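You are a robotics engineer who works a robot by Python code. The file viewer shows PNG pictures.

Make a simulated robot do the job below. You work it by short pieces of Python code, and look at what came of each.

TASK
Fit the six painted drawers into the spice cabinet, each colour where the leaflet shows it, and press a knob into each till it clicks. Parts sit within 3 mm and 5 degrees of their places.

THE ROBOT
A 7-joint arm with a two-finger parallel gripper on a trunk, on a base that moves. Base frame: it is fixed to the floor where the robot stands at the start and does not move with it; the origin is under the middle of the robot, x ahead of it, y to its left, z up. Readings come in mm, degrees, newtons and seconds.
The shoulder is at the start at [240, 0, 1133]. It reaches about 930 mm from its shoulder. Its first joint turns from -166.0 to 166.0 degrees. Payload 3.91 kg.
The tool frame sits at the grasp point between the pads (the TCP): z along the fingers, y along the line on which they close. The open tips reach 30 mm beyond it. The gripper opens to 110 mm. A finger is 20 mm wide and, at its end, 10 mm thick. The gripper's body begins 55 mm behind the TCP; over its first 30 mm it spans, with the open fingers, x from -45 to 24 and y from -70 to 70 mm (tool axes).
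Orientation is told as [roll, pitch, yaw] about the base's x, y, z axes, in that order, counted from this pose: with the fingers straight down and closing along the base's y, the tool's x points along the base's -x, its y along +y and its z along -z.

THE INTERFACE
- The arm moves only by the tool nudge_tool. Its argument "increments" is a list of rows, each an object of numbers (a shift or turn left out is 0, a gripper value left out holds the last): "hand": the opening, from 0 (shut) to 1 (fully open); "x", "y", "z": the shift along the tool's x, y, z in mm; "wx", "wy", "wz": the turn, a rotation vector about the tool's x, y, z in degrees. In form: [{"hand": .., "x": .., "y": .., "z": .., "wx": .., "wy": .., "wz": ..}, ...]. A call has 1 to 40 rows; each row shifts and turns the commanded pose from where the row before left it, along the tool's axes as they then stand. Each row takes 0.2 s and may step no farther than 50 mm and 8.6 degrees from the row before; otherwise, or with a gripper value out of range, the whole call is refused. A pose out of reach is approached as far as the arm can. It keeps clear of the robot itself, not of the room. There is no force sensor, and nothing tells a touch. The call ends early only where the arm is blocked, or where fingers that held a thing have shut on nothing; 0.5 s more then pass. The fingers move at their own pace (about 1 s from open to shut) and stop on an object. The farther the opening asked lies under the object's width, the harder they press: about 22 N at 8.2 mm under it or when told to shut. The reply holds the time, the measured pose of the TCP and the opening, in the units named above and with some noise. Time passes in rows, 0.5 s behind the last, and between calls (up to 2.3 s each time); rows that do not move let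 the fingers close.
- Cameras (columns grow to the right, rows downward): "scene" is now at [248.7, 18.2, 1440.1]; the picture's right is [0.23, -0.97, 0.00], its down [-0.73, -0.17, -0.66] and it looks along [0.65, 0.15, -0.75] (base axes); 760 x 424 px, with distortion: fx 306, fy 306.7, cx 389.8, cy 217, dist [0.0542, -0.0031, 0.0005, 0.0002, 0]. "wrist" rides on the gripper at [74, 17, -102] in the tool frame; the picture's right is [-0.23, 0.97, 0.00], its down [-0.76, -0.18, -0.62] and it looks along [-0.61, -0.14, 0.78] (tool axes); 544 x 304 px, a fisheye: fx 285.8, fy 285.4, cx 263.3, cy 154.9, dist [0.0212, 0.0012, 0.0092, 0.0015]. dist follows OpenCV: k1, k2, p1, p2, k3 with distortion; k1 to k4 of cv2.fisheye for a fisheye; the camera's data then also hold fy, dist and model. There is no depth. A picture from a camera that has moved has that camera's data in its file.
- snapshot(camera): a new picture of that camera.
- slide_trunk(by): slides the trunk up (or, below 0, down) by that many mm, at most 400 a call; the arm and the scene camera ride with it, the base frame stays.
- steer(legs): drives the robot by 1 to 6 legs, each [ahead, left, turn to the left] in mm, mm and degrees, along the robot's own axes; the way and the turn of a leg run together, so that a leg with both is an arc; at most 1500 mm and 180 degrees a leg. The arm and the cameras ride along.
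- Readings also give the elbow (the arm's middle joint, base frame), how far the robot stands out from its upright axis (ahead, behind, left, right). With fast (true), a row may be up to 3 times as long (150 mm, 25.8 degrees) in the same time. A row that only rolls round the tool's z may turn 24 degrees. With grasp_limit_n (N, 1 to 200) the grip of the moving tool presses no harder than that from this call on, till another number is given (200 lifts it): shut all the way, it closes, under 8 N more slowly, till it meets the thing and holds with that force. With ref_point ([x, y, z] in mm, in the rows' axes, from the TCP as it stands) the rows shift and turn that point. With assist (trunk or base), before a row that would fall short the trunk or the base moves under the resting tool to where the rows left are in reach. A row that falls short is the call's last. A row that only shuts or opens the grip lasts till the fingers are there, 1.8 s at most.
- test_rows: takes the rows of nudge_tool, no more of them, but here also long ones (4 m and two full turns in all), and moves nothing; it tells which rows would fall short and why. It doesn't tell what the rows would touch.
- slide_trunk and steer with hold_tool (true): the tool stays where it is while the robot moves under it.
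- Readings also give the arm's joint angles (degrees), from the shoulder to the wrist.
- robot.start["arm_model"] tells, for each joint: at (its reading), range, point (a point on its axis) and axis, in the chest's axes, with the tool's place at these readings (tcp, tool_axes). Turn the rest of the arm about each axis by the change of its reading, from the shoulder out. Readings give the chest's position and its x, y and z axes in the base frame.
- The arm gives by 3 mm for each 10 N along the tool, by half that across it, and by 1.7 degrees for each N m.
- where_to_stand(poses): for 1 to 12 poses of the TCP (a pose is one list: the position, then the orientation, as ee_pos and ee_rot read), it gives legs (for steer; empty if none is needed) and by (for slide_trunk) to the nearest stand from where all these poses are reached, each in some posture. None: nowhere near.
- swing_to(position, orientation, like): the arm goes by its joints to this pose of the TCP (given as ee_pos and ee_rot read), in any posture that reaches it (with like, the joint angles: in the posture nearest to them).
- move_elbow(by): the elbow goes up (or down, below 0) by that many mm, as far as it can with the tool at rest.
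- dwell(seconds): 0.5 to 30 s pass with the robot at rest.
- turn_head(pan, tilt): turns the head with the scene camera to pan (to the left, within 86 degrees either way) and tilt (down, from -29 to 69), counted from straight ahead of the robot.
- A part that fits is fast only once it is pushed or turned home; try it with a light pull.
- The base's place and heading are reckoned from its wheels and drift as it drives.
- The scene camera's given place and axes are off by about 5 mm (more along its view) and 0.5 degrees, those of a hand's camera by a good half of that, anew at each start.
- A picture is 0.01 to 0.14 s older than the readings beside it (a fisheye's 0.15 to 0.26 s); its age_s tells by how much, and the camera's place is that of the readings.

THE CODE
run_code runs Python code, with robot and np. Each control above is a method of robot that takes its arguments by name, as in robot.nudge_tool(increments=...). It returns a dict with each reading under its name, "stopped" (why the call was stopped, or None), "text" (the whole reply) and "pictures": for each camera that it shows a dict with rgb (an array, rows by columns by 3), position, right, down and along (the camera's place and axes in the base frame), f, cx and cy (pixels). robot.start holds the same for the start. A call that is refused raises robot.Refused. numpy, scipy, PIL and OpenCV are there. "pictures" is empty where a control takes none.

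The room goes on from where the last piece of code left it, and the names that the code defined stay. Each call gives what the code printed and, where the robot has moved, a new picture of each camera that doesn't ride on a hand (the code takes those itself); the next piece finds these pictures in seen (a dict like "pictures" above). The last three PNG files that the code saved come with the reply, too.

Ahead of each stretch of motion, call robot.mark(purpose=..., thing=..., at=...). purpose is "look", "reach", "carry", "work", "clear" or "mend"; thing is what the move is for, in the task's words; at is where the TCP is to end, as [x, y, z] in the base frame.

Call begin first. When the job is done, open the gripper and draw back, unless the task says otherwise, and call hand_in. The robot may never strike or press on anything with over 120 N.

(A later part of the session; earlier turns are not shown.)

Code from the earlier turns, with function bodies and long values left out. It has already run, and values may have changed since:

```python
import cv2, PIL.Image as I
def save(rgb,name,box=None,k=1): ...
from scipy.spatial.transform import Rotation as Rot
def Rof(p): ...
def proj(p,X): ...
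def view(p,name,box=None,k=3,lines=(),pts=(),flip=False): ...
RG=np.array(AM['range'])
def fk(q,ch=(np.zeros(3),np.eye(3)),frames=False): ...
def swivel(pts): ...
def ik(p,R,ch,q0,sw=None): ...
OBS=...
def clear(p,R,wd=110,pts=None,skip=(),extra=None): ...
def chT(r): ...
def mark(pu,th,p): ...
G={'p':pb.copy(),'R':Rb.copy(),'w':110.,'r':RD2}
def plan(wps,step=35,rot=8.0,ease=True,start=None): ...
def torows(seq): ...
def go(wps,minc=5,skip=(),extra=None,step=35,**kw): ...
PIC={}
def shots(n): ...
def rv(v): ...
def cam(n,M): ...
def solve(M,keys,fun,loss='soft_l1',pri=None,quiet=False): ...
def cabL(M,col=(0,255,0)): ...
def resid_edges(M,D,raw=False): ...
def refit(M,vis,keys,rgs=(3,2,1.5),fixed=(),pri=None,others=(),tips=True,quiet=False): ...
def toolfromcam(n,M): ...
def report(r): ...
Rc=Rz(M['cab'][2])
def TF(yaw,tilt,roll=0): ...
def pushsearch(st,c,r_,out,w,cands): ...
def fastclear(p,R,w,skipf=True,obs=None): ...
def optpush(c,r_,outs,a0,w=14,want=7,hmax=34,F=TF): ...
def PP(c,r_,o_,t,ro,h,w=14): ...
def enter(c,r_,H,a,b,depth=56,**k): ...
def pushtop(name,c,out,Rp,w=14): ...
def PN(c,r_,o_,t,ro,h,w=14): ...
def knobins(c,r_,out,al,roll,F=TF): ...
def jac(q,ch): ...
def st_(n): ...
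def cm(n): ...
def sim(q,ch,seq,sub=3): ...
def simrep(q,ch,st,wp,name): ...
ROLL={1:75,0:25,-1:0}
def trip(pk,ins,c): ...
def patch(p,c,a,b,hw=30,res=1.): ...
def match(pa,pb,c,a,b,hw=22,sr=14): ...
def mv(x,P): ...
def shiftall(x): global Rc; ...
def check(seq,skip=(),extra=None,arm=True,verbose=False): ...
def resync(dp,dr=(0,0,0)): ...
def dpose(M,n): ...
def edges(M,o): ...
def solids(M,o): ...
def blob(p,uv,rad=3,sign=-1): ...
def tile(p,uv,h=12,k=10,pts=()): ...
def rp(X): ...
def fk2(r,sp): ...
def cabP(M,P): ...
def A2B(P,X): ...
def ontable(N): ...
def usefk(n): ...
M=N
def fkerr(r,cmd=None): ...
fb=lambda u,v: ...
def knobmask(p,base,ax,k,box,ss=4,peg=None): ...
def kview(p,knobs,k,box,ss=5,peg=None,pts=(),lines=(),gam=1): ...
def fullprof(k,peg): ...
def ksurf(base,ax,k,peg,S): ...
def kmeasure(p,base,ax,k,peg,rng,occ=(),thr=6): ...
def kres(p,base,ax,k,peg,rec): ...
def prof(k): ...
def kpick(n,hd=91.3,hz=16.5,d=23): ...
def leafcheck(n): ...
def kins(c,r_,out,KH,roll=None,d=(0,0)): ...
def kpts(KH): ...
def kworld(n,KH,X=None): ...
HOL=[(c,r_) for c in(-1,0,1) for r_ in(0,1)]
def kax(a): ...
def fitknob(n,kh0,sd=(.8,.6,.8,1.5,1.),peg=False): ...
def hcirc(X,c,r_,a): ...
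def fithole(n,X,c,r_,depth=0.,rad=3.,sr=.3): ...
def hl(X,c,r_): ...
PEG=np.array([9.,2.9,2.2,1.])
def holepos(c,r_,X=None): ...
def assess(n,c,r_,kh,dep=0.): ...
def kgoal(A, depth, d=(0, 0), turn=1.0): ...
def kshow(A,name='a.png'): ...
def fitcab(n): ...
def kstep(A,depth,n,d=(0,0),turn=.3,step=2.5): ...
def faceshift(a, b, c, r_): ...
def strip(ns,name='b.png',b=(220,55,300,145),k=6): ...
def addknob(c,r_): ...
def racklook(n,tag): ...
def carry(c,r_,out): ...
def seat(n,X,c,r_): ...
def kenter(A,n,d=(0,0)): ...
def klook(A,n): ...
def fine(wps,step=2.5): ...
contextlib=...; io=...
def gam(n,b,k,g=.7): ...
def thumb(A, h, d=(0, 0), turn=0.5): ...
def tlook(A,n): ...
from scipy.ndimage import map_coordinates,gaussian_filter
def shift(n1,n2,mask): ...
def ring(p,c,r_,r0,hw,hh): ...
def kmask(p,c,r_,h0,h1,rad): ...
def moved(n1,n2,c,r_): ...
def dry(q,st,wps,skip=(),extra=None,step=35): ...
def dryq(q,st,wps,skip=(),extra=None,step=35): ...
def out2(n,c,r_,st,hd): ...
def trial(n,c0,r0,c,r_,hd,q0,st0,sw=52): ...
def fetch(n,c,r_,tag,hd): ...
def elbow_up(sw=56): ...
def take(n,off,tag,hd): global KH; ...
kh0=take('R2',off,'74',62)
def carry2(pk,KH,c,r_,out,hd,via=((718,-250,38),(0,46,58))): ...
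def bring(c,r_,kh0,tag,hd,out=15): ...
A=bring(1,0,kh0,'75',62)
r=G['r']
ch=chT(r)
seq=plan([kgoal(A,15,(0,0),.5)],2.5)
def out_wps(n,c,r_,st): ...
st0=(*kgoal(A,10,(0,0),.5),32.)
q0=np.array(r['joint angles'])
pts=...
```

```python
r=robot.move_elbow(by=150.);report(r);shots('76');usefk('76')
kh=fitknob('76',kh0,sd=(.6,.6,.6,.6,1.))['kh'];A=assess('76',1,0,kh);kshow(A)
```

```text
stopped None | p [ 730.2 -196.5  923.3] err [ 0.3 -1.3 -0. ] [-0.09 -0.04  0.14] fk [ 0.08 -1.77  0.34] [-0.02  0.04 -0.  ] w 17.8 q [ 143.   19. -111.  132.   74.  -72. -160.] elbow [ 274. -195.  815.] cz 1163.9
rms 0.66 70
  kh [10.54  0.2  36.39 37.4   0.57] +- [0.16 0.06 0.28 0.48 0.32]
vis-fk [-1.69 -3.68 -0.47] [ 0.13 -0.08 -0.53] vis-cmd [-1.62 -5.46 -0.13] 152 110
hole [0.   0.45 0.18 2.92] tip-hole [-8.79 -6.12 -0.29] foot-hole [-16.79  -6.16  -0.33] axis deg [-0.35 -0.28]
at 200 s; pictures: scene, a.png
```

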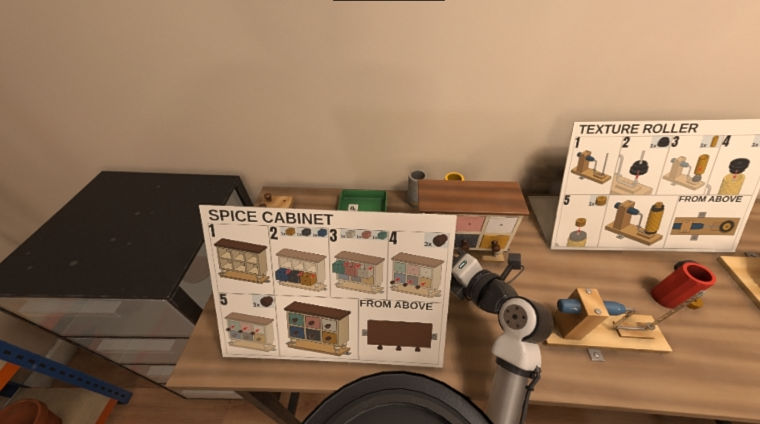

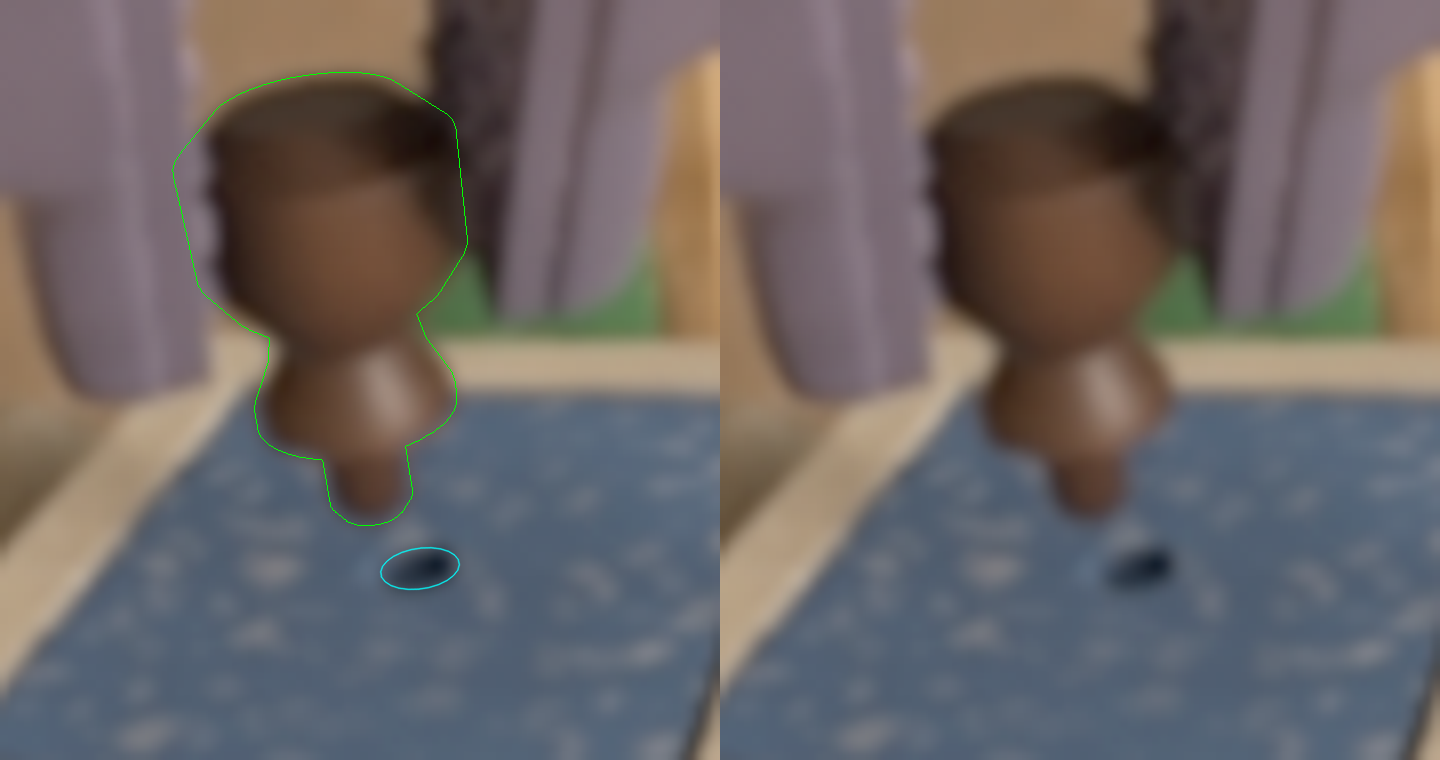

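```python
print(r['text']);leafcheck('76');shots('77');usefk('77');A2=assess('77',1,0,kh);strip(['75','76','77'],'a.png',b=(200,30,300,145),k=5)
```

```text
time_s: 199.6
ee_pos: [748.9, -104.7, 923.3]
ee_rot: [-70.4, 23.3, 140.6]
grip_width: 17.8
joint angles: [142.6, 18.7, -111.4, 131.9, 74.3, -72.2, -159.5]
elbow: [296.1, -159.2, 814.7]
out of reach, approached as far as the arm can: row 1
trunk travel left (down, up): [-678.0, 5.0]
robot x, y, heading: [103.7, -94.9, 7.4]
stands out: [667.0, 340.0, 340.0, 340.0]
chest position: [244.3, -79.1, 1163.9]
chest axes: [[0.9918, 0.1278, 0.0], [-0.1278, 0.9918, 0.0], [0.0, 0.0, 1.0]]
head pan, tilt: [3.1, 47.9]
leaflet shift [(np.float64(-0.2), np.float64(0.1)), (np.float64(-0.3), np.float64(0.0)), (np.float64(-0.2), np.float64(0.1))]
vis-fk [-1.7  -3.68 -0.46] [ 0.14 -0.07 -0.54] vis-cmd [-1.62 -5.45 -0.12] 154 111
hole [0.   0.49 0.17 2.92] tip-hole [-8.79 -6.14 -0.27] foot-hole [-16.79  -6.19  -0.31] axis deg [-0.34 -0.27]
at 200 s; pictures: a.png
```

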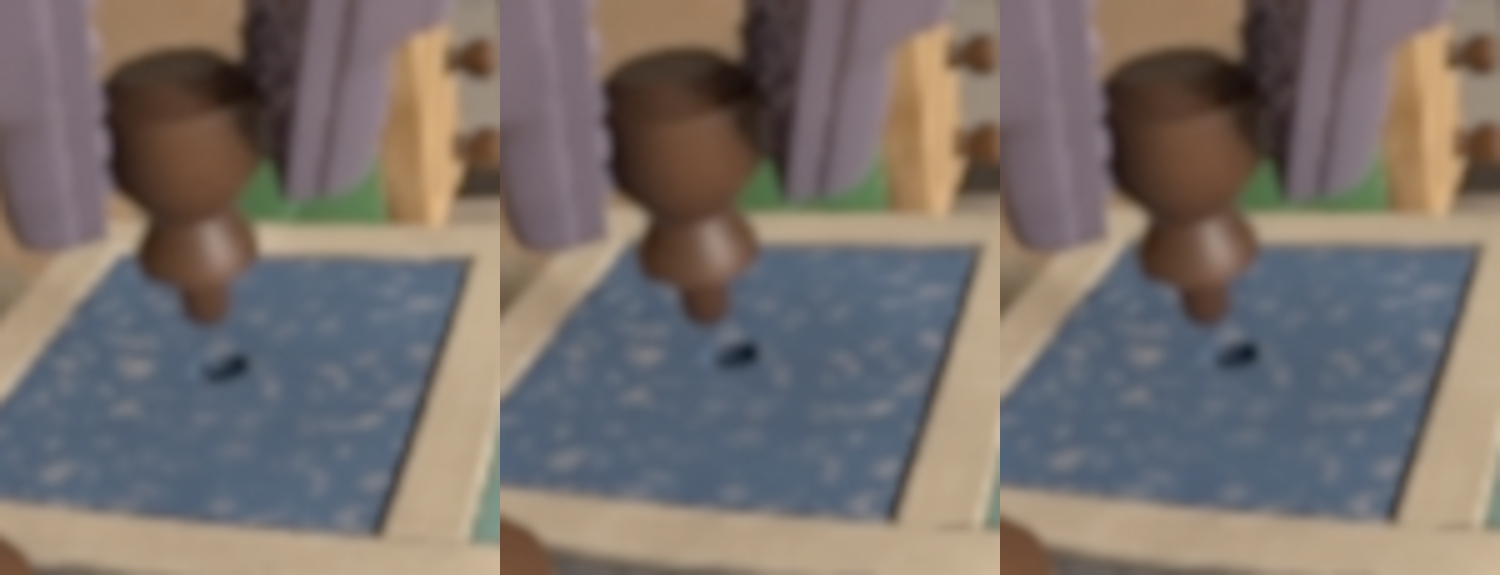

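```python
E0=np.zeros(6)
def fitcab(n,sd=(1.5,.3)):
    best=None
    for off in([0,0,0],[1.5,0,0],[-1.5,0,0],[0,-2,0],[0,2,0]):
        X=dict(M);X['ew'+n]=E0+np.r_[Rof(PIC['w'+n]).T@off,0,0,0]
        X,D=refit(X,{'w'+n:['cab']},['ew'+n],(3,2,1.5),tips=False,pri={'ew'+n:(E0.copy(),np.repeat(sd,3))},quiet=True)
        sc=np.exp(-resid_edges(X,D,True)[0]**2/.5).sum()
        if best is None or sc>best[0]: best=(sc,X,D)
    sc,X,D=best;t,R=toolfromcam('w'+n,X);t0,R0_=PIC['w'+n]['fk'];print('vis-fk',t-t0,Rot.from_matrix(R@R0_.T).as_rotvec(degrees=True),'vis-cmd',t-PIC['w'+n]['cmd'][0],len(D[0][2]),round(sc));return X
E0=A['X']['ew76'].copy()
for n in('75','76','77'):
    A=assess(n,1,0,kh);seat(n,A['X'],0,0);print('green hole',fithole(n,A['X'],1,1,0,3.,.15)['hp'])
view(cam('w77',A['X']),'b.png',(60,0,400,190),4.5,cabL(A['X']),[holepos(*h) for h in HOL],flip=True)
```

```text
vis-fk [-1.49 -1.37 -0.31] [-0.25  0.23  0.05] vis-cmd [-1.08 -2.84  0.47] 155 116
hole [-0.   -0.18  0.19  3.01] tip-hole [-8.35 -2.66  0.04] foot-hole [-16.35  -2.79   0.04] axis deg [-0.94 -0.02]
seat 0 0 [-1.35 -0.17 -0.09  4.29  2.7 ] 68
green hole [-0.   -0.1  -0.3   3.08]
vis-fk [-1.81 -3.66 -0.5 ] [ 0.15 -0.11 -0.75] vis-cmd [-1.73 -5.43 -0.16] 152 114
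hole [0.   0.29 0.2  2.9 ] tip-hole [-8.86 -6.14 -0.3 ] foot-hole [-16.86  -6.16  -0.34] axis deg [-0.13 -0.31]
seat 0 0 [-1.75 -0.17 -0.2   3.39 -1.12] 53
green hole [-0.    0.28  1.01  3.09]
vis-fk [-1.79 -3.65 -0.51] [ 0.16 -0.12 -0.74] vis-cmd [-1.71 -5.42 -0.17] 153 114
hole [0.   0.38 0.15 2.92] tip-hole [-8.84 -6.18 -0.27] foot-hole [-16.84  -6.2   -0.31] axis deg [-0.14 -0.32]
seat 0 0 [-1.79 -0.21 -0.22  3.5  -0.9 ] 56
green hole [-0.    0.26  1.    3.08]
at 200 s; pictures: b.png
```

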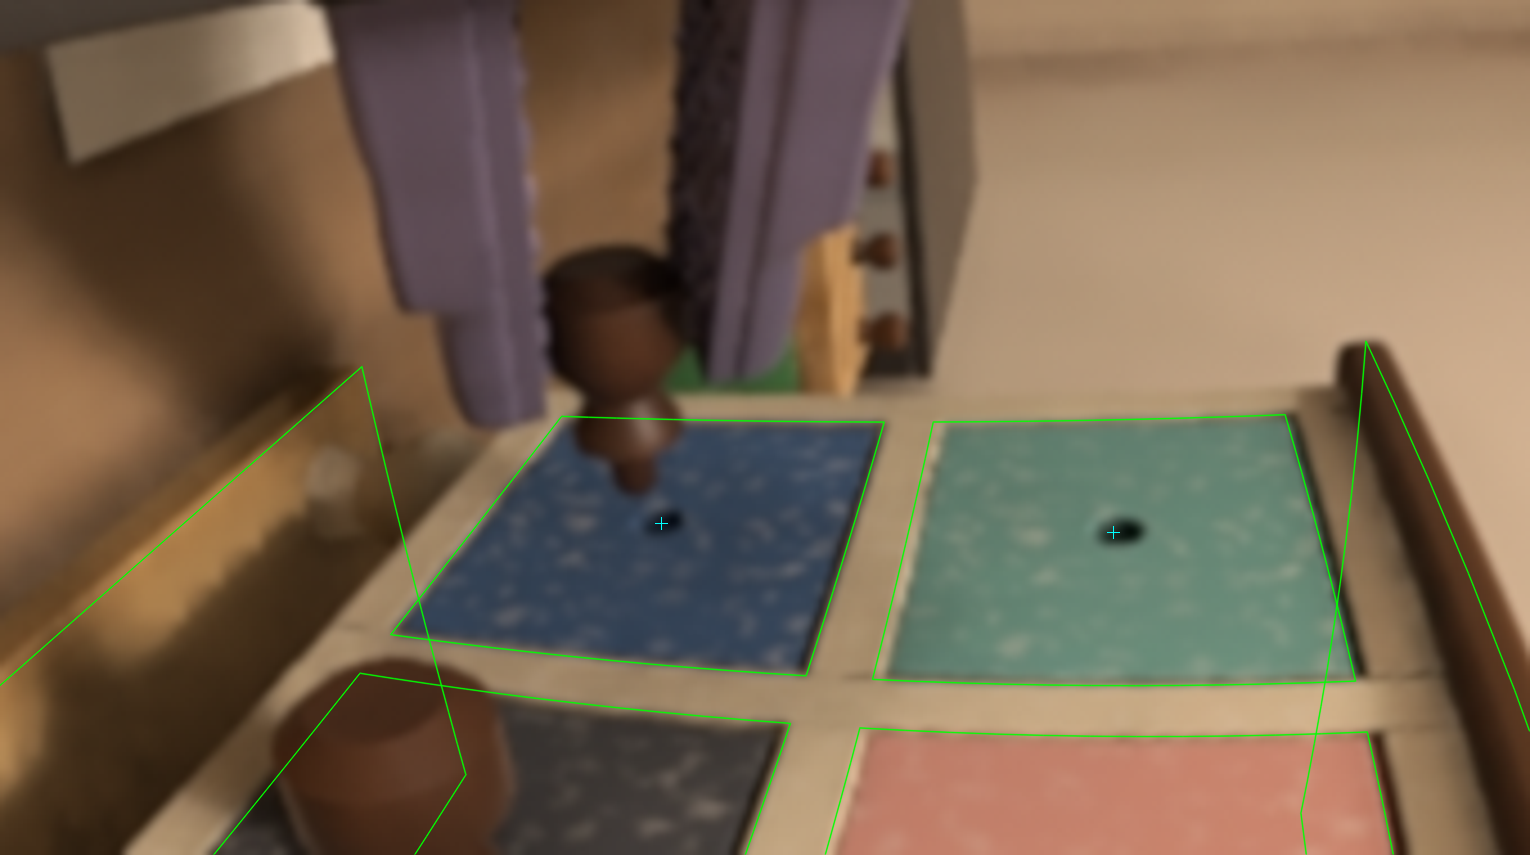

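```python
def quiet(f,*a,**k):
    with contextlib.redirect_stdout(io.StringIO()): return f(*a,**k)
E0=np.zeros(6)
REF={n:quiet(fitcab,n,(1.,.15)) for n in('47','49','58','62','65','72')}
gv,gz=np.meshgrid(np.arange(-25,25.1,.4),np.arange(-22,20.1,.4))
def fpts(c,r_,dep=0.): return holepos(c,r_)+np.stack([0*gv+dep,gv,gz],-1)@Rc.T
def hullmask(p,P,m):
    U=proj(p,P);U=U[np.isfinite(U).all(1)];cv2.fillPoly(m,[cv2.convexHull(U.round().astype(np.int32))],1)
def occl(n,X,knobs,kh=None):
    p=cam('w'+n,X);t,R=toolfromcam('w'+n,X);m=np.zeros(p['rgb'].shape[:2],np.uint8);w=PIC['w'+n]['w']
    hullmask(p,np.array([[x,y*(w/2+e),z] for x in(-11,11) for y in(-1,1) for z,e in((31,11),(12,16),(-40,20))])@R.T+t,m)
    if 15<w<20: hullmask(p,np.array([[x,y,z] for x in(2,19) for y in(-8,8) for z in(28,47)])@R.T+t,m)
    for c,r_ in knobs: m|=kmask(p,c,r_,0,25,11)
    return cv2.dilate(m,np.ones((5,5),np.uint8))
def ortho(n,X,c,r_,m=None):
    p=cam('w'+n,X);U=proj(p,fpts(c,r_).reshape(-1,3)).reshape(*gv.shape,2).astype('f')
    g=np.log(p['rgb'].astype('f').mean(2)+15);o=cv2.remap(g,U[...,0],U[...,1],cv2.INTER_CUBIC,borderMode=cv2.BORDER_REPLICATE)
    ok=(U[...,0]>3)&(U[...,0]<540)&(U[...,1]>3)&(U[...,1]<300)
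    if m is not None: ok&=cv2.remap(m,U[...,0],U[...,1],cv2.INTER_NEAREST)==0
    ok&=np.hypot(gv,gz)>5.5
    k=ok.astype('f');bl=lambda s:gaussian_filter(o*k,s)/(gaussian_filter(k,s)+1e-3)
    return ((bl(1.5)-bl(7))*k).astype('f'),ok
def KN(n):
    k=int(n);return [h for h,s in KIN.items() if k>=s]
KIN={(-1,0):50,(0,0):64}
def pmatch(a,oa,b,ob,S=8,W=17):
    out=[];H,Wd=a.shape;bp=np.pad(b,S)
    for i in np.linspace(W,H-W-1,4).astype(int):
        for j in np.linspace(W,Wd-W-1,5).astype(int):
            sl=(slice(i-W,i+W+1),slice(j-W,j+W+1))
            if (oa[sl]&ob[sl]).mean()<.75: continue
            cc=cv2.matchTemplate(bp[i-W:i+W+1+2*S,j-W:j+W+1+2*S],a[sl],cv2.TM_CCOEFF_NORMED);y,x=np.unravel_index(cc.argmax(),cc.shape)
            if cc.max()<.55 or min(x,y)<1 or max(x,y)>2*S-1: continue
            z=cc[y-1:y+2,x-1:x+2];g=np.array([z[1,2]-z[1,0],z[2,1]-z[0,1]])/2;xy=(z[2,2]+z[0,0]-z[0,2]-z[2,0])/4
            d=-np.linalg.solve([[z[1,2]+z[1,0]-2*z[1,1],xy],[xy,z[2,1]+z[0,1]-2*z[1,1]]],g)
            if abs(d).max()<1.5: out.append((i,j,(x+d[0]-S)*.4,(y+d[1]-S)*.4,cc.max()))
    return out
ORT={}
def texfit(n,X,refs=None,dr=((1,0),(1,1),(0,1),(0,0),(-1,0)),rs=.3,pr=True):
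    X=dict(X);e='ew'+n
    for it in range(2):
        m=occl(n,X,KN(n));p=cam('w'+n,X);P=[];U=[];Wt=[]
        for h in dr:
            b,ob=ortho(n,X,*h,m)
            for rf in refs or REF:
                if (rf,h) not in ORT: ORT[rf,h]=ortho(rf,REF[rf],*h,occl(rf,REF[rf],KN(rf)))
                for i,j,dv,dz,s in pmatch(*ORT[rf,h],b,ob):
                    P.append(fpts(*h)[i,j]);U.append(proj(p,P[-1]+Rc@[0,dv,dz])[0]);Wt.append((s-.4)*2*(.4 if h in KN(n) else 1))
        P,U,Wt=map(np.array,(P,U,Wt));f=lambda Y:((proj(cam('w'+n,Y),P)-U)*Wt[:,None]*2).ravel()
        X=solve(X,[e],f,'c',pri={e:(np.zeros(6),np.repeat([3,rs],3))},quiet=True)
    t,R=toolfromcam('w'+n,X);t0,R0_=PIC['w'+n]['fk']
    if pr: print('tex',n,refs,'vis-fk',t-t0,Rot.from_matrix(R@R0_.T).as_rotvec(degrees=True),'vis-cmd',t-PIC['w'+n]['cmd'][0],len(P),'rms %.2f'%(f(X).std()/2))
    return X
X76=quiet(fitcab,'76');X75=quiet(fitcab,'75')
for n,X0 in(('75',X75),('76',X76)):
  for rf in [[k] for k in REF]+[None]:
    try: X=texfit(n,X0,rf)
    except Exception as e: print(rf,e);continue
    X=fithole(n,X,1,0,0,3.,.15);t,R=toolfromcam('w'+n,X);print('     tip-hole',Rc.T@(t+R@(kh[:3]-8*kax(kh[3:]))-holepos(1,0))-X['hp'][:3],X['hp'],fithole(n,X,1,1,0,3.,.15)['hp'])
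for n in REF: print(n,[quiet(fithole,n,REF[n],*h,0,3.,.15)['hp'][1:3] for h in((1,0),(1,1),(0,1))])
```

```text
tex 75 ['47'] vis-fk [-1.91 -1.83 -0.24] [-0.09  0.27 -0.06] vis-cmd [-1.49 -3.29  0.55] 25 rms 0.13
     tip-hole [-8.76 -3.24  0.28] [-0.   -0.06 -0.02  3.02] [-0.   -0.19 -0.2   3.1 ]
tex 75 ['49'] vis-fk [-1.81 -1.75 -0.22] [-0.08  0.26  0.01] vis-cmd [-1.4  -3.21  0.56] 23 rms 0.15
     tip-hole [-8.68 -3.15  0.23] [-0.   -0.01  0.05  3.02] [-0.   -0.19 -0.17  3.1 ]
tex 75 ['58'] vis-fk [-1.61 -1.58 -0.26] [-0.11  0.18  0.08] vis-cmd [-1.2  -3.05  0.52] 29 rms 0.12
     tip-hole [-8.48 -2.81  0.07] [-0.   -0.15  0.22  3.03] [-0.   -0.07 -0.17  3.11]
tex 75 ['62'] vis-fk [-1.66 -1.63 -0.26] [-0.09  0.17  0.04] vis-cmd [-1.24 -3.09  0.53] 28 rms 0.16
     tip-hole [-8.51 -2.86  0.09] [ 0.   -0.17  0.22  3.01] [-0.   -0.1  -0.14  3.1 ]
tex 75 ['65'] vis-fk [-1.63 -1.61 -0.1 ] [-0.14  0.2   0.05] vis-cmd [-1.22 -3.07  0.68] 26 rms 0.16
     tip-hole [-8.5  -2.82  0.09] [-0.   -0.19  0.34  3.02] [-0.   -0.13 -0.02  3.11]
tex 75 ['72'] vis-fk [-1.71 -1.77 -0.23] [-0.11  0.2   0.09] vis-cmd [-1.3  -3.23  0.55] 30 rms 0.12
     tip-hole [-8.58 -3.02  0.16] [-0.   -0.11  0.15  3.03] [-0.   -0.16 -0.15  3.1 ]
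tex 75 None vis-fk [-1.8  -1.81 -0.09] [-0.22  0.33  0.07] vis-cmd [-1.38 -3.27  0.7 ] 161 rms 0.16
     tip-hole [-8.68 -3.14  0.25] [-0.   -0.06  0.08  3.02] [-0.   -0.14 -0.16  3.11]
tex 76 ['47'] vis-fk [-0.1  -2.01 -1.09] [-0.16  0.19 -0.08] vis-cmd [-0.03 -3.79 -0.75] 25 rms 0.13
     tip-hole [-7.29 -4.1  -1.16] [0.   0.24 0.11 2.88] [-0.   -0.02 -0.07  3.05]
tex 76 ['49'] vis-fk [ 0.06 -1.9  -1.07] [-0.17  0.18  0.04] vis-cmd [ 0.14 -3.67 -0.73] 23 rms 0.16
     tip-hole [-7.15 -3.91 -1.23] [0.   0.24 0.21 2.89] [-0.   -0.01 -0.04  3.06]
tex 76 ['58'] vis-fk [ 0.18 -1.77 -1.11] [-0.16  0.1   0.07] vis-cmd [ 0.25 -3.55 -0.77] 29 rms 0.12
     tip-hole [-7.03 -3.71 -1.33] [0.   0.2  0.33 2.89] [-0.    0.07  0.03  3.06]
tex 76 ['62'] vis-fk [ 0.18 -1.77 -1.11] [-0.13  0.07  0.04] vis-cmd [ 0.25 -3.54 -0.77] 28 rms 0.17
     tip-hole [-7.02 -3.67 -1.33] [0.   0.14 0.35 2.89] [-0.    0.05  0.03  3.06]
tex 76 ['65'] vis-fk [ 0.14 -1.82 -0.92] [-0.2   0.14  0.04] vis-cmd [ 0.21 -3.59 -0.58] 27 rms 0.16
     tip-hole [-7.07 -3.76 -1.29] [0.   0.17 0.44 2.88] [-0.    0.03  0.17  3.06]
tex 76 ['72'] vis-fk [ 0.11 -1.94 -1.1 ] [-0.17  0.1   0.08] vis-cmd [ 0.18 -3.71 -0.76] 30 rms 0.10
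     tip-hole [-7.11 -3.81 -1.28] [0.   0.14 0.29 2.88] [-0.    0.05  0.01  3.05]
tex 76 None vis-fk [ 0.03 -2.   -0.97] [-0.26  0.21  0.09] vis-cmd [ 0.11 -3.78 -0.63] 162 rms 0.16
     tip-hole [-7.2  -3.97 -1.21] [0.   0.23 0.24 2.89] [-0.   -0.    0.01  3.05]
47 [array([0.04, 0.23]), array([-0.17,  0.09]), array([0.47, 0.05])]
49 [array([-0.03,  0.45]), array([-0.26,  0.18]), array([0.39, 0.21])]
58 [array([0.13, 0.2 ]), array([ 0.13, -0.05]), array([0.55, 0.29])]
62 [array([-0.15,  0.56]), array([-0.08,  0.19]), array([0.43, 0.06])]
65 [array([-0.07,  0.73]), array([0.05, 0.2 ]), array([0.34, 0.13])]
72 [array([-0.12,  0.36]), array([ 0.  , -0.03]), array([0.53, 0.3 ])]
at 200 s; pictures: none, as the robot has not moved
```

```python
def locate(n):
    X0=dict(M);X0['ew'+n]=np.zeros(6);X1=quiet(fitcab,n,(1.,.15));t1=toolfromcam('w'+n,X1)[0];X=texfit(n,X1);print('edge-tex',t1-toolfromcam('w'+n,X)[0]);return X
def assess(n,c,r_,kh,dep=0.):
    X=fithole(n,locate(n),c,r_,dep,3.,.15);t,R=toolfromcam('w'+n,X);ax=R@kax(kh[3:]);foot=t+R@kh[:3];tip=foot-ax*PEG[0]
    hole=holepos(c,r_,X)+Rc@(X['hp'][:3]*[1,.8,.8]);print('hole',X['hp'],'tip-hole',Rc.T@(tip-hole),'foot-hole',Rc.T@(foot-hole),'axis deg',np.degrees((Rc.T@ax)[1:]))
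    return dict(X=X,n=n,c=c,r=r_,kh=kh,t=t,R=R,ax=ax,tip=tip,hole=hole,cmd=PIC['w'+n]['cmd'])
def klook(A,n):
    global TH
    shots(n);usefk(n);X=dict(locate(n),hp=A['X']['hp']);t,R=toolfromcam('w'+n,X);kh=A['kh'];TH=Rc.T@(t+R@(kh[:3]-8*kax(kh[3:]))-A['hole'])
    print('foot-hole',Rc.T@(t+R@kh[:3]-A['hole']),'tip-hole',TH);kshow(dict(A,n=n,X=X));return X
A=assess('77',1,0,kh)
D=np.array([0.,0.]);fine([kgoal(A,-2.2,D,.5)]);X=klook(A,'78')
```

```text
tex 77 None vis-fk [ 0.03 -2.01 -0.97] [-0.25  0.21  0.11] vis-cmd [ 0.11 -3.79 -0.63] 162 rms 0.17
edge-tex [-1.73 -1.66  0.51]
hole [0.   0.31 0.2  2.89] tip-hole [-7.2  -3.99 -1.13] foot-hole [-15.2   -4.12  -1.12] axis deg [-0.98  0.02]
stopped None | p [ 734.3 -192.5  924.8] err [-0.3 -1.9  0.3] [-0.08  0.1   0.19] fk [ 0.27 -1.68 -0.23] [-0.09  0.1  -0.01] w 17.8 q [ 140.   20. -111.  132.   73.  -70. -158.] elbow [ 271. -203.  818.] cz 1163.7
tex 78 None vis-fk [-0.7  -1.65 -0.46] [-0.23  0.2   0.19] vis-cmd [-0.43 -3.33 -0.69] 161 rms 0.16
edge-tex [ 0.28  0.5  -0.16]
foot-hole [-10.76   0.47  -0.11] tip-hole [-2.76  0.55 -0.12]
at 201 s; pictures: scene, a.png
```

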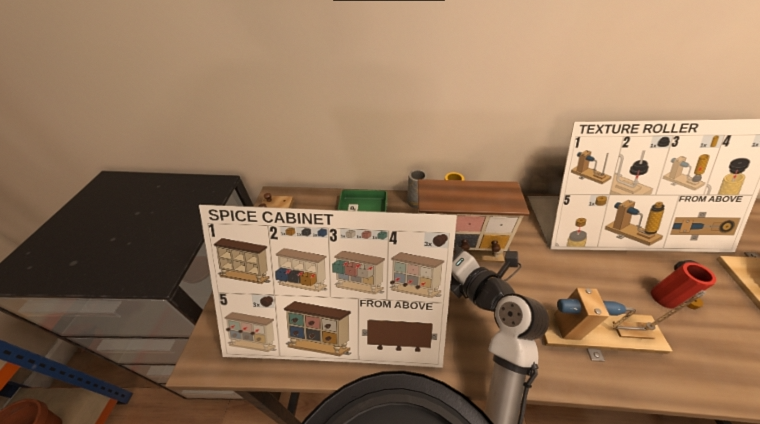

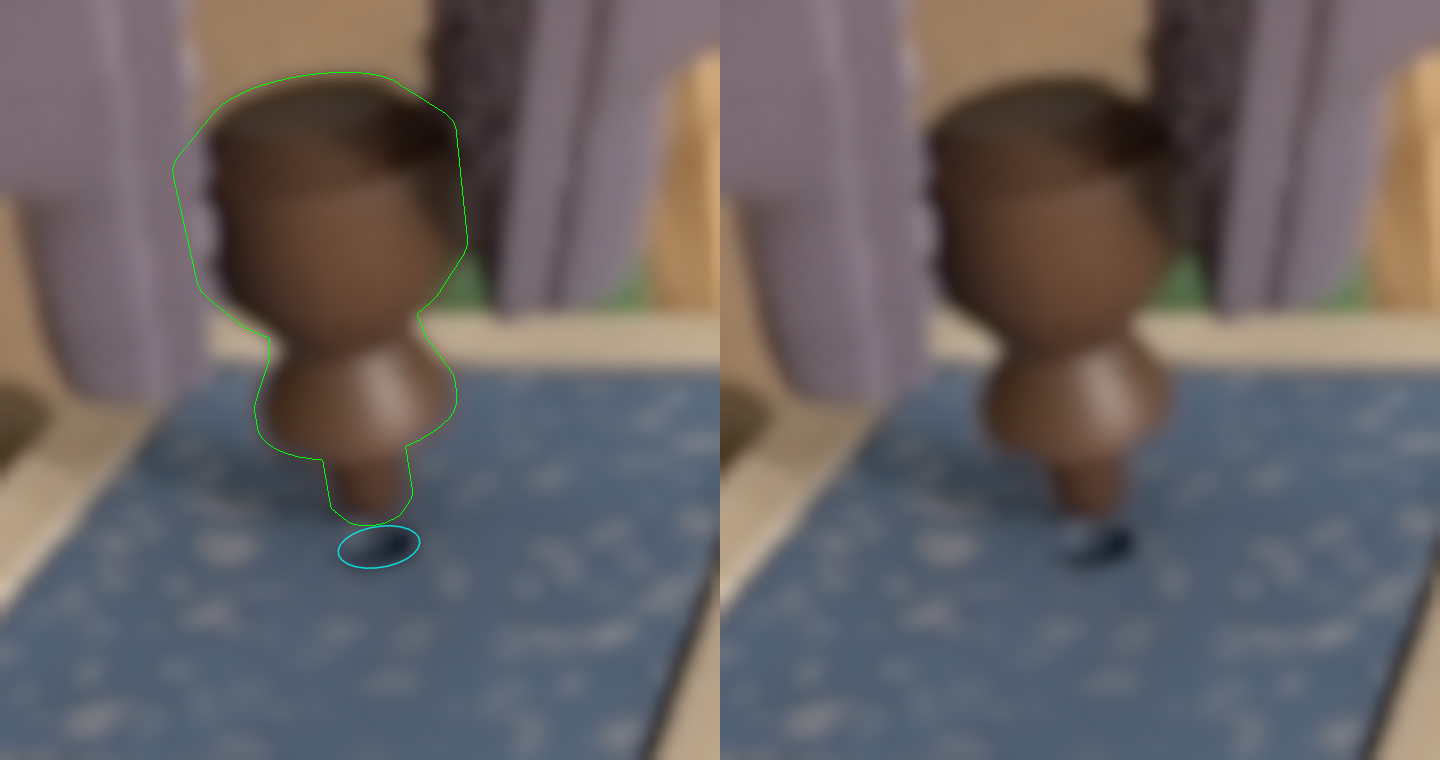

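```python
KIN[(1,0)]=80
D=np.array([-.6,.1]);mark('work','knob',kgoal(A,8,D,.5)[0]);go([kgoal(A,-.8,D,.5),kgoal(A,5,D,.5)],minc=None,step=2.5);X=klook(A,'79')
```

```text
stopped None | p [ 737.4 -194.3  925.2] err [-4.5 -3.2  0.6] [-0.13  0.31  0.52] fk [-4.35 -2.45  0.78] [-0.22  0.29  0.49] w 17.8 q [ 136.   22. -107.  131.   74.  -68. -157.] elbow [ 269. -220.  823.] cz 1163.5
tex 79 None vis-fk [-0.36 -1.77 -0.76] [-0.2   0.15  0.04] vis-cmd [-4.7  -4.22  0.02] 156 rms 0.17
edge-tex [ 0.34  0.36 -0.18]
foot-hole [-7.93 -0.78  0.59] tip-hole [ 0.07 -0.66  0.56]
at 202 s; pictures: scene, a.png
```

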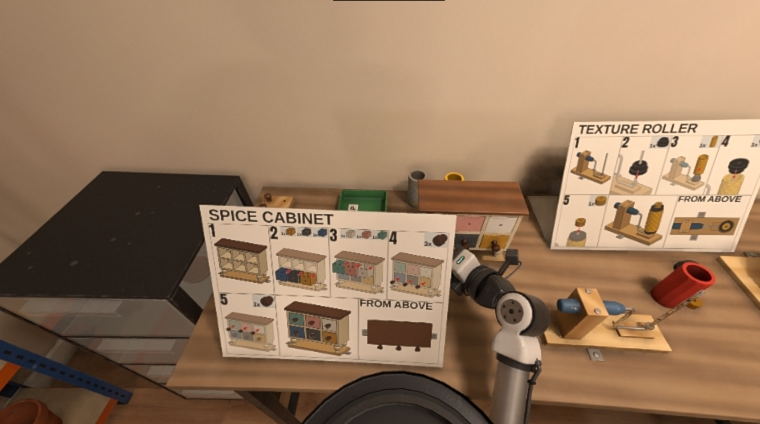

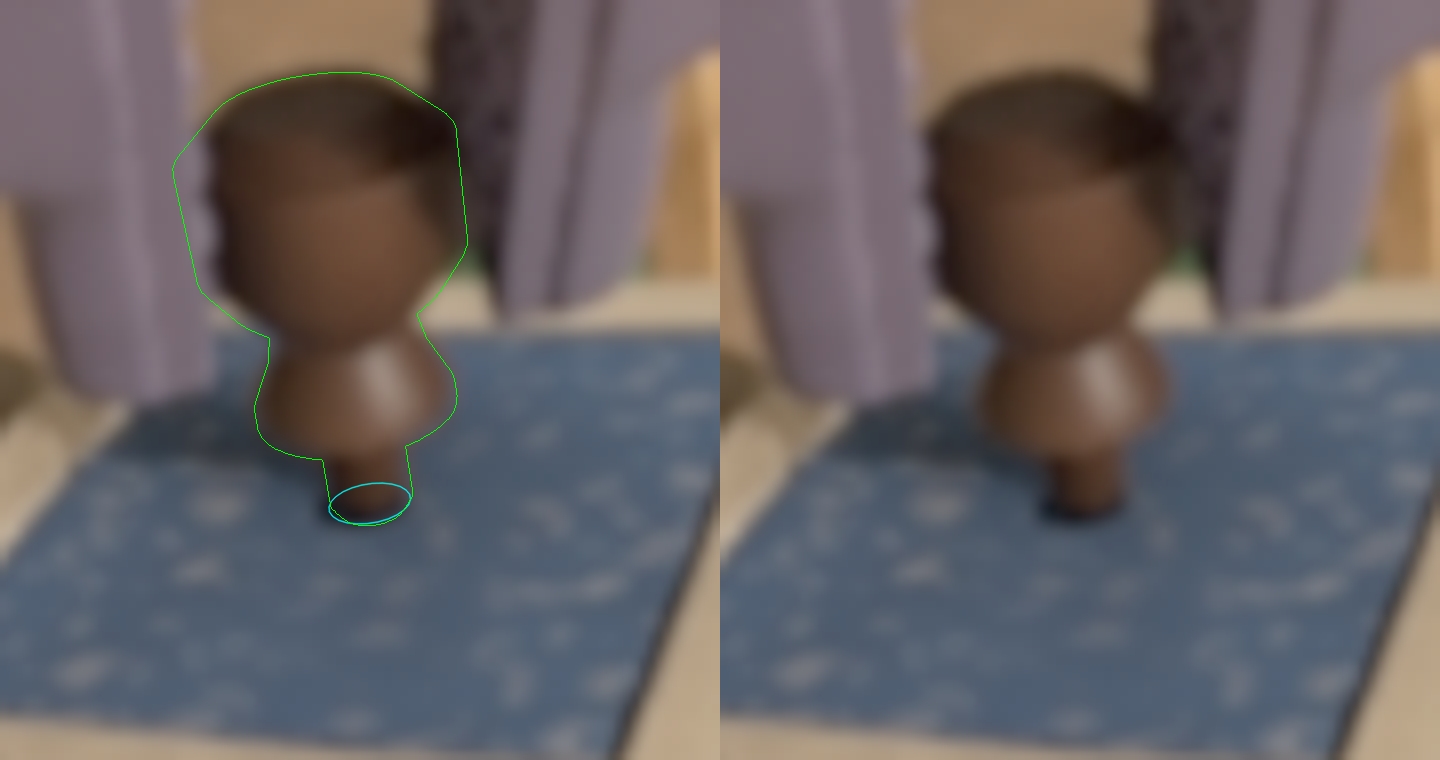

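```python
kh2=fitknob('79',kh,sd=(.6,.3,.6,1,1.))['kh'];t,R=toolfromcam('w79',X);p=cam('w79',X)
tip=t+R@(kh2[:3]-8*kax(kh2[3:]));print('tip-hole',Rc.T@(tip-A['hole']))
h=A['hole'];print('px per mm (flipped) u,v,z',[-(proj(p,h+Rc[:,k])-proj(p,h))[0] for k in range(3)])
b=(247,70,271,92);ims=[]
for n in('79','78','77'):
    Xn=quiet(locate,n);q=cam('w'+n,Xn);c0=proj(q,h)[0].round().astype(int);b=(c0[0]-12,c0[1]-9,c0[0]+12,c0[1]+13)
    q['rgb']=(255*((q['rgb']/110.).clip(0,1))**.8).astype('uint8');Xn['hp']=A['X']['hp']
    ims.append(np.vstack([view(q,None,b,20,hl(Xn,1,0),[h],flip=True),view(q,None,b,20,flip=True)]))
save(np.hstack(ims),'a.png')
```

```text
rms 1.11 65
  kh [10.16  0.14 36.02 36.77  0.1 ] +- [0.23 0.08 0.35 0.73 0.39]
tip-hole [-0.46 -0.52  0.46]
px per mm (flipped) u,v,z [array([0.25, 1.52]), array([ 0.56, -0.88]), array([1.68, 0.07])]
at 202 s; pictures: a.png
```

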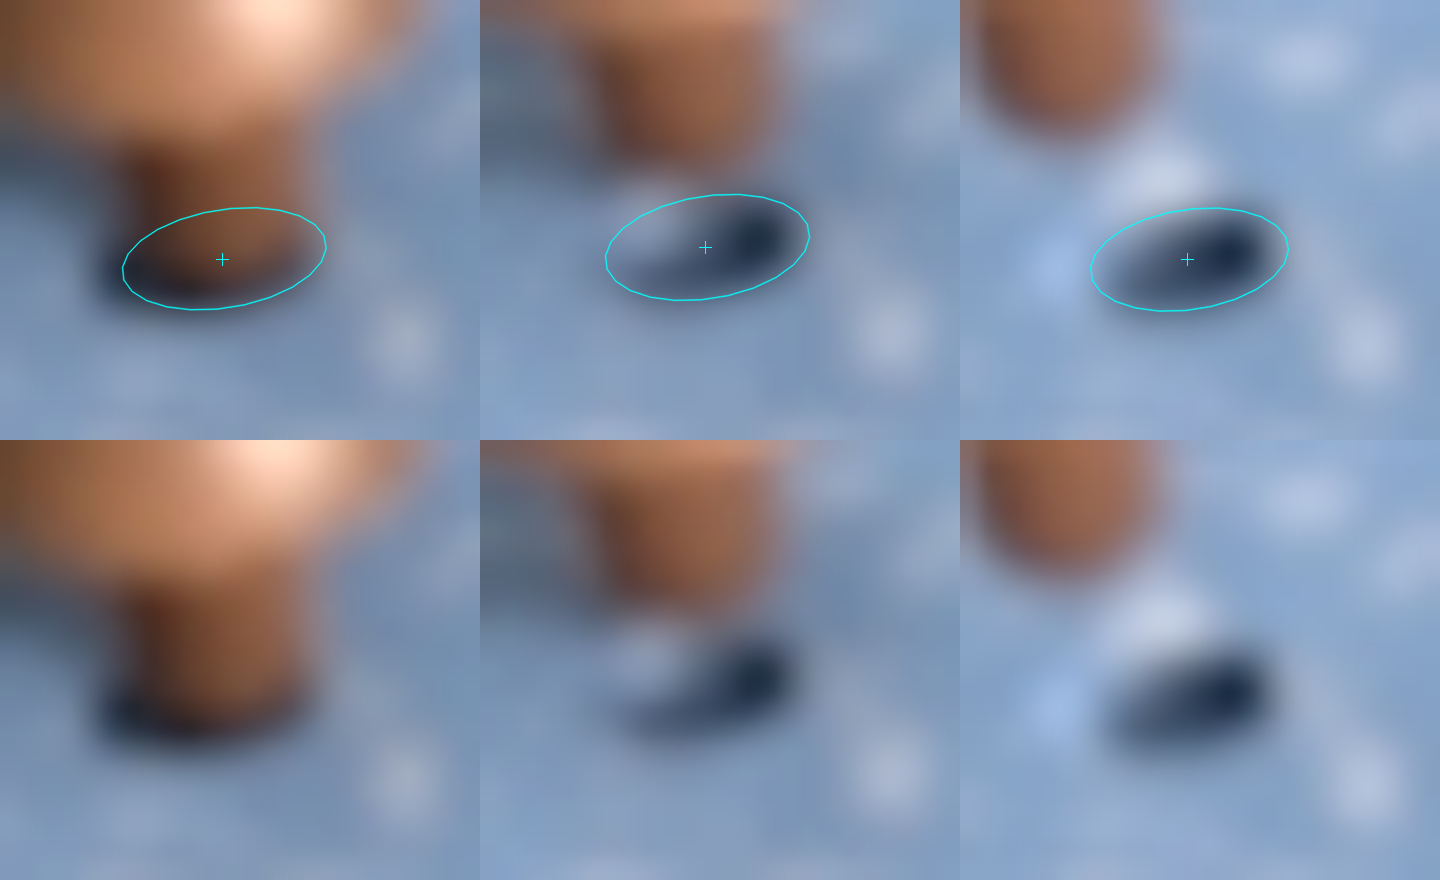

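```python
D=np.array([-.7,-.8]);mark('mend','knob',kgoal(A,2,D,.5)[0]);fine([kgoal(A,.8,(-.6,0),.5),kgoal(A,1.2,D,.5),kgoal(A,2.5,D,.5)]);X=klook(A,'80')
def zoom(A,ns):
    ims=[];h=A['hole']
    for n in ns:
        Xn=quiet(locate,n);q=cam('w'+n,Xn);c0=proj(q,h)[0].round().astype(int);b=(c0[0]-12,c0[1]-9,c0[0]+12,c0[1]+13);mx=q['rgb'][b[1]:b[3],b[0]:b[2]].max()
        q['rgb']=(255*((q['rgb']/float(mx)).clip(0,1))**.8).astype('uint8');Xn['hp']=A['X']['hp']
        ims.append(np.vstack([view(q,None,b,20,hl(Xn,A['c'],A['r']),[h],flip=True),view(q,None,b,20,flip=True)]))
    save(np.hstack(ims),'b.png')
zoom(A,['79','80'])
```

```text
stopped None | p [ 736.7 -192.2  924.6] err [-2.7 -1.   0.9] [-0.08  0.1   0.29] fk [-2.07 -1.75  1.05] [-0.14  0.05  0.2 ] w 17.9 q [ 138.   20. -109.  132.   74.  -69. -158.] elbow [ 270. -213.  825.] cz 1163.2
tex 80 None vis-fk [-0.21 -2.22 -0.53] [-0.2   0.1  -0.15] vis-cmd [-2.28 -3.97  0.52] 156 rms 0.15
edge-tex [ 0.42  0.55 -0.17]
foot-hole [-7.87 -0.95  0.37] tip-hole [ 0.13 -0.89  0.37]
at 203 s; pictures: scene, a.png, b.png
```

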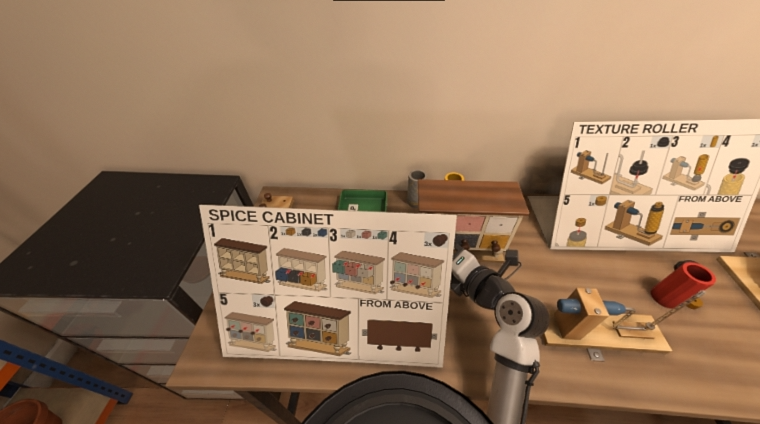

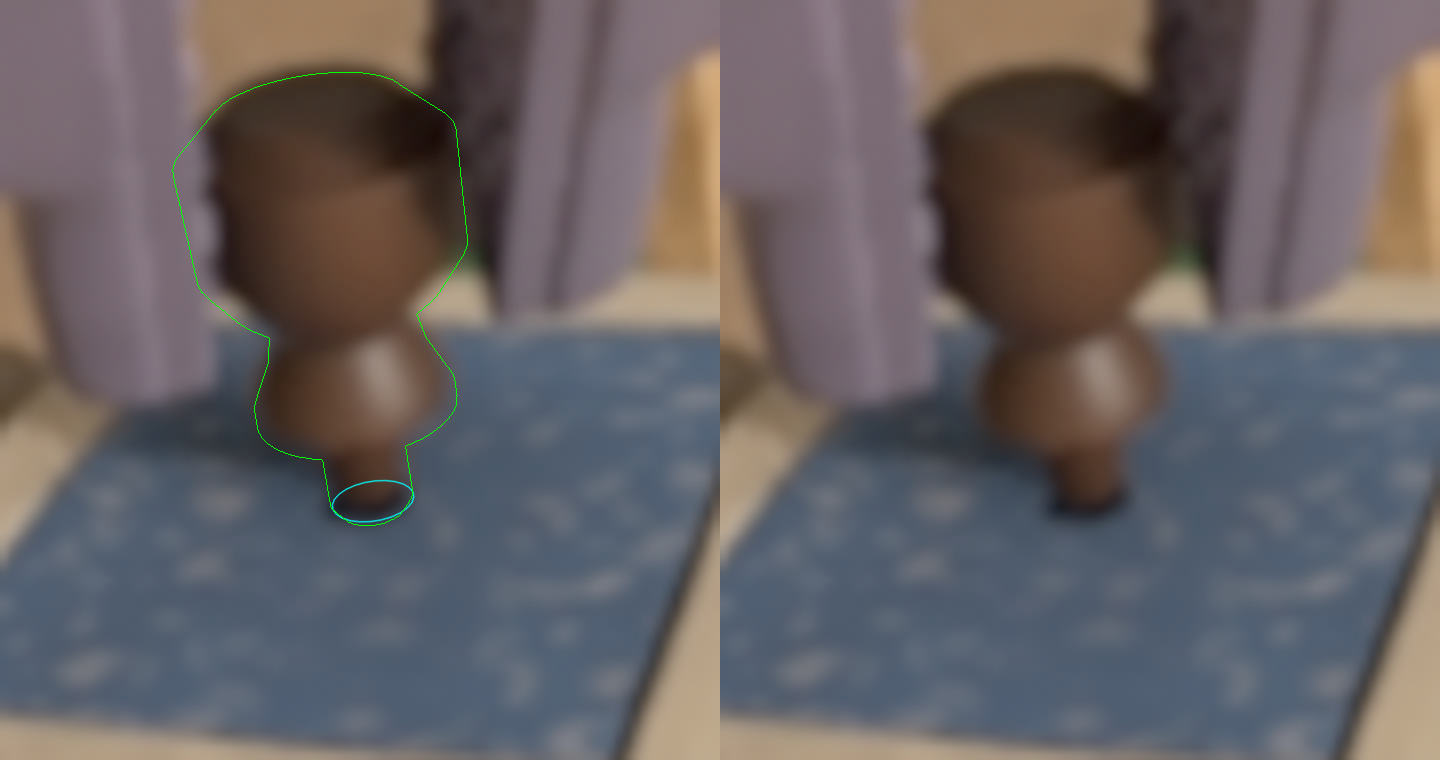

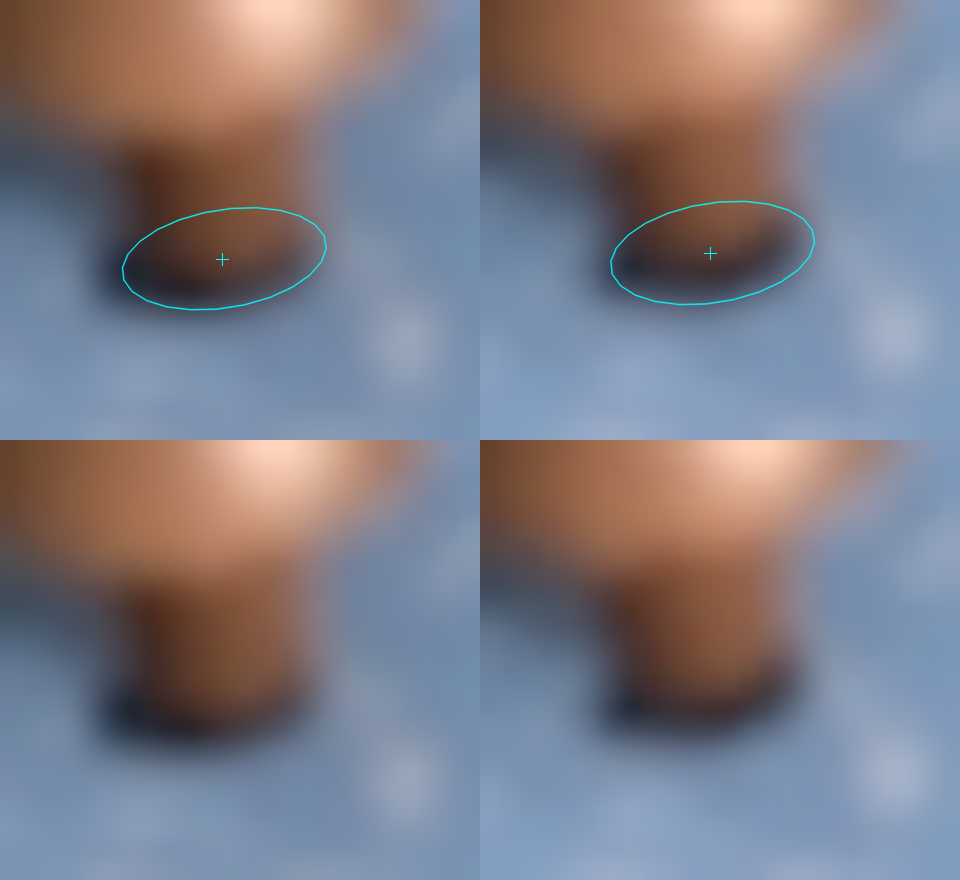

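```python
def box(x0,y0,x1,y1):
    m=np.zeros((304,544),bool);m[y0:y1,x0:x1]=1;return m
p=cam('w78',quiet(locate,'78'));t,R=toolfromcam('w78',quiet(locate,'78'))
for n in('78','79','80'):
    Xn=quiet(locate,n);t,R=toolfromcam('w'+n,Xn);p=cam('w'+n,Xn)
    k2=quiet(fitknob,n,kh,sd=(.6,.3,.6,2,1.))['kh'];k3=quiet(fitknob,n,k2,sd=(3,.3,3,4,1.))['kh']
    for k in(k2,k3):
        tip=t+R@(k[:3]-8*kax(k[3:]));d=Rc.T@(tip-p['position']);d/=np.linalg.norm(d);e=Rc.T@(tip-A['hole']);print(n,k,'tip-hole',e,'at contact',e-d*e[0]/d[0],d)
# same for the grey knob's rim contact and entry
for n in('59','60','63','64'):
    Xn=quiet(locate,n);t,R=toolfromcam('w'+n,Xn);p=cam('w'+n,Xn);k=quiet(fitknob,n,np.array([10.03,.16,37.06,37.6,.93]),sd=(.6,.3,.6,2,1.))['kh']
    tip=t+R@(k[:3]-8*kax(k[3:]));d=Rc.T@(tip-p['position']);d/=np.linalg.norm(d);e=Rc.T@(tip-[781.39,-247.3,916.63]);print(n,k,'tip-hole',e,'at contact',e-d*e[0]/d[0],d)
def red(n):
    a=PIC['w'+n]['rgb'].astype(float);g=((a[...,0]-a[...,2])/(a.sum(2)+30)*600+128).clip(0,255);return view(dict(PIC['w'+n],rgb=np.dstack([g]*3).astype('uint8')),None,(243,72,277,108),14,flip=True)
save(np.hstack([red(n) for n in('78','79','80')]),'a.png');strip(['59','60','63','78','79','80'],b=(235,70,285,140),k=6)
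```

```text
78 [10.14  0.09 36.78 35.37  0.66] tip-hole [-2.71  1.34 -0.45] at contact [ 0.    5.83 -2.36] [ 0.49  0.8  -0.34]
78 [ 9.99  0.06 36.97 34.88  0.7 ] tip-hole [-2.65  1.62 -0.57] at contact [ 0.    6.01 -2.44] [ 0.49  0.8  -0.34]
79 [ 9.84  0.12 36.37 35.46  0.3 ] tip-hole [-0.39  0.06  0.18] at contact [-0.    0.72 -0.1 ] [ 0.48  0.81 -0.34]
79 [11.33  0.48 34.42 38.94 -0.2 ] tip-hole [-0.99 -2.63  1.26] at contact [ 0.   -0.98  0.55] [ 0.48  0.8  -0.34]
80 [10.37  0.32 35.42 38.03  0.21] tip-hole [-0.75 -1.44  0.5 ] at contact [ 0.   -0.21 -0.02] [ 0.49  0.8  -0.34]
80 [11.63  0.69 33.56 39.17  0.14] tip-hole [-1.44 -3.61  1.33] at contact [ 0.   -1.25  0.33] [ 0.49  0.8  -0.34]
59 [10.4   0.5  36.69 37.64  0.49] tip-hole [-0.4  -1.36 -0.89] at contact [ 0.   -0.97 -1.5 ] [ 0.48  0.46 -0.74]
60 [ 9.73  0.41 37.35 35.67  0.24] tip-hole [-0.78 -0.71 -1.85] at contact [ 0.    0.04 -3.05] [ 0.48  0.46 -0.74]
63 [10.25  0.25 37.26 41.22  0.61] tip-hole [ 1.81 -0.16  0.14] at contact [ 0.   -1.89  2.89] [ 0.49  0.46 -0.74]
64 [ 9.77  0.35 37.63 39.2  -0.33] tip-hole [ 4.36  0.03 -0.7 ] at contact [ 0.   -4.16  6.04] [ 0.48  0.46 -0.74]
at 203 s; pictures: a.png, b.png
```

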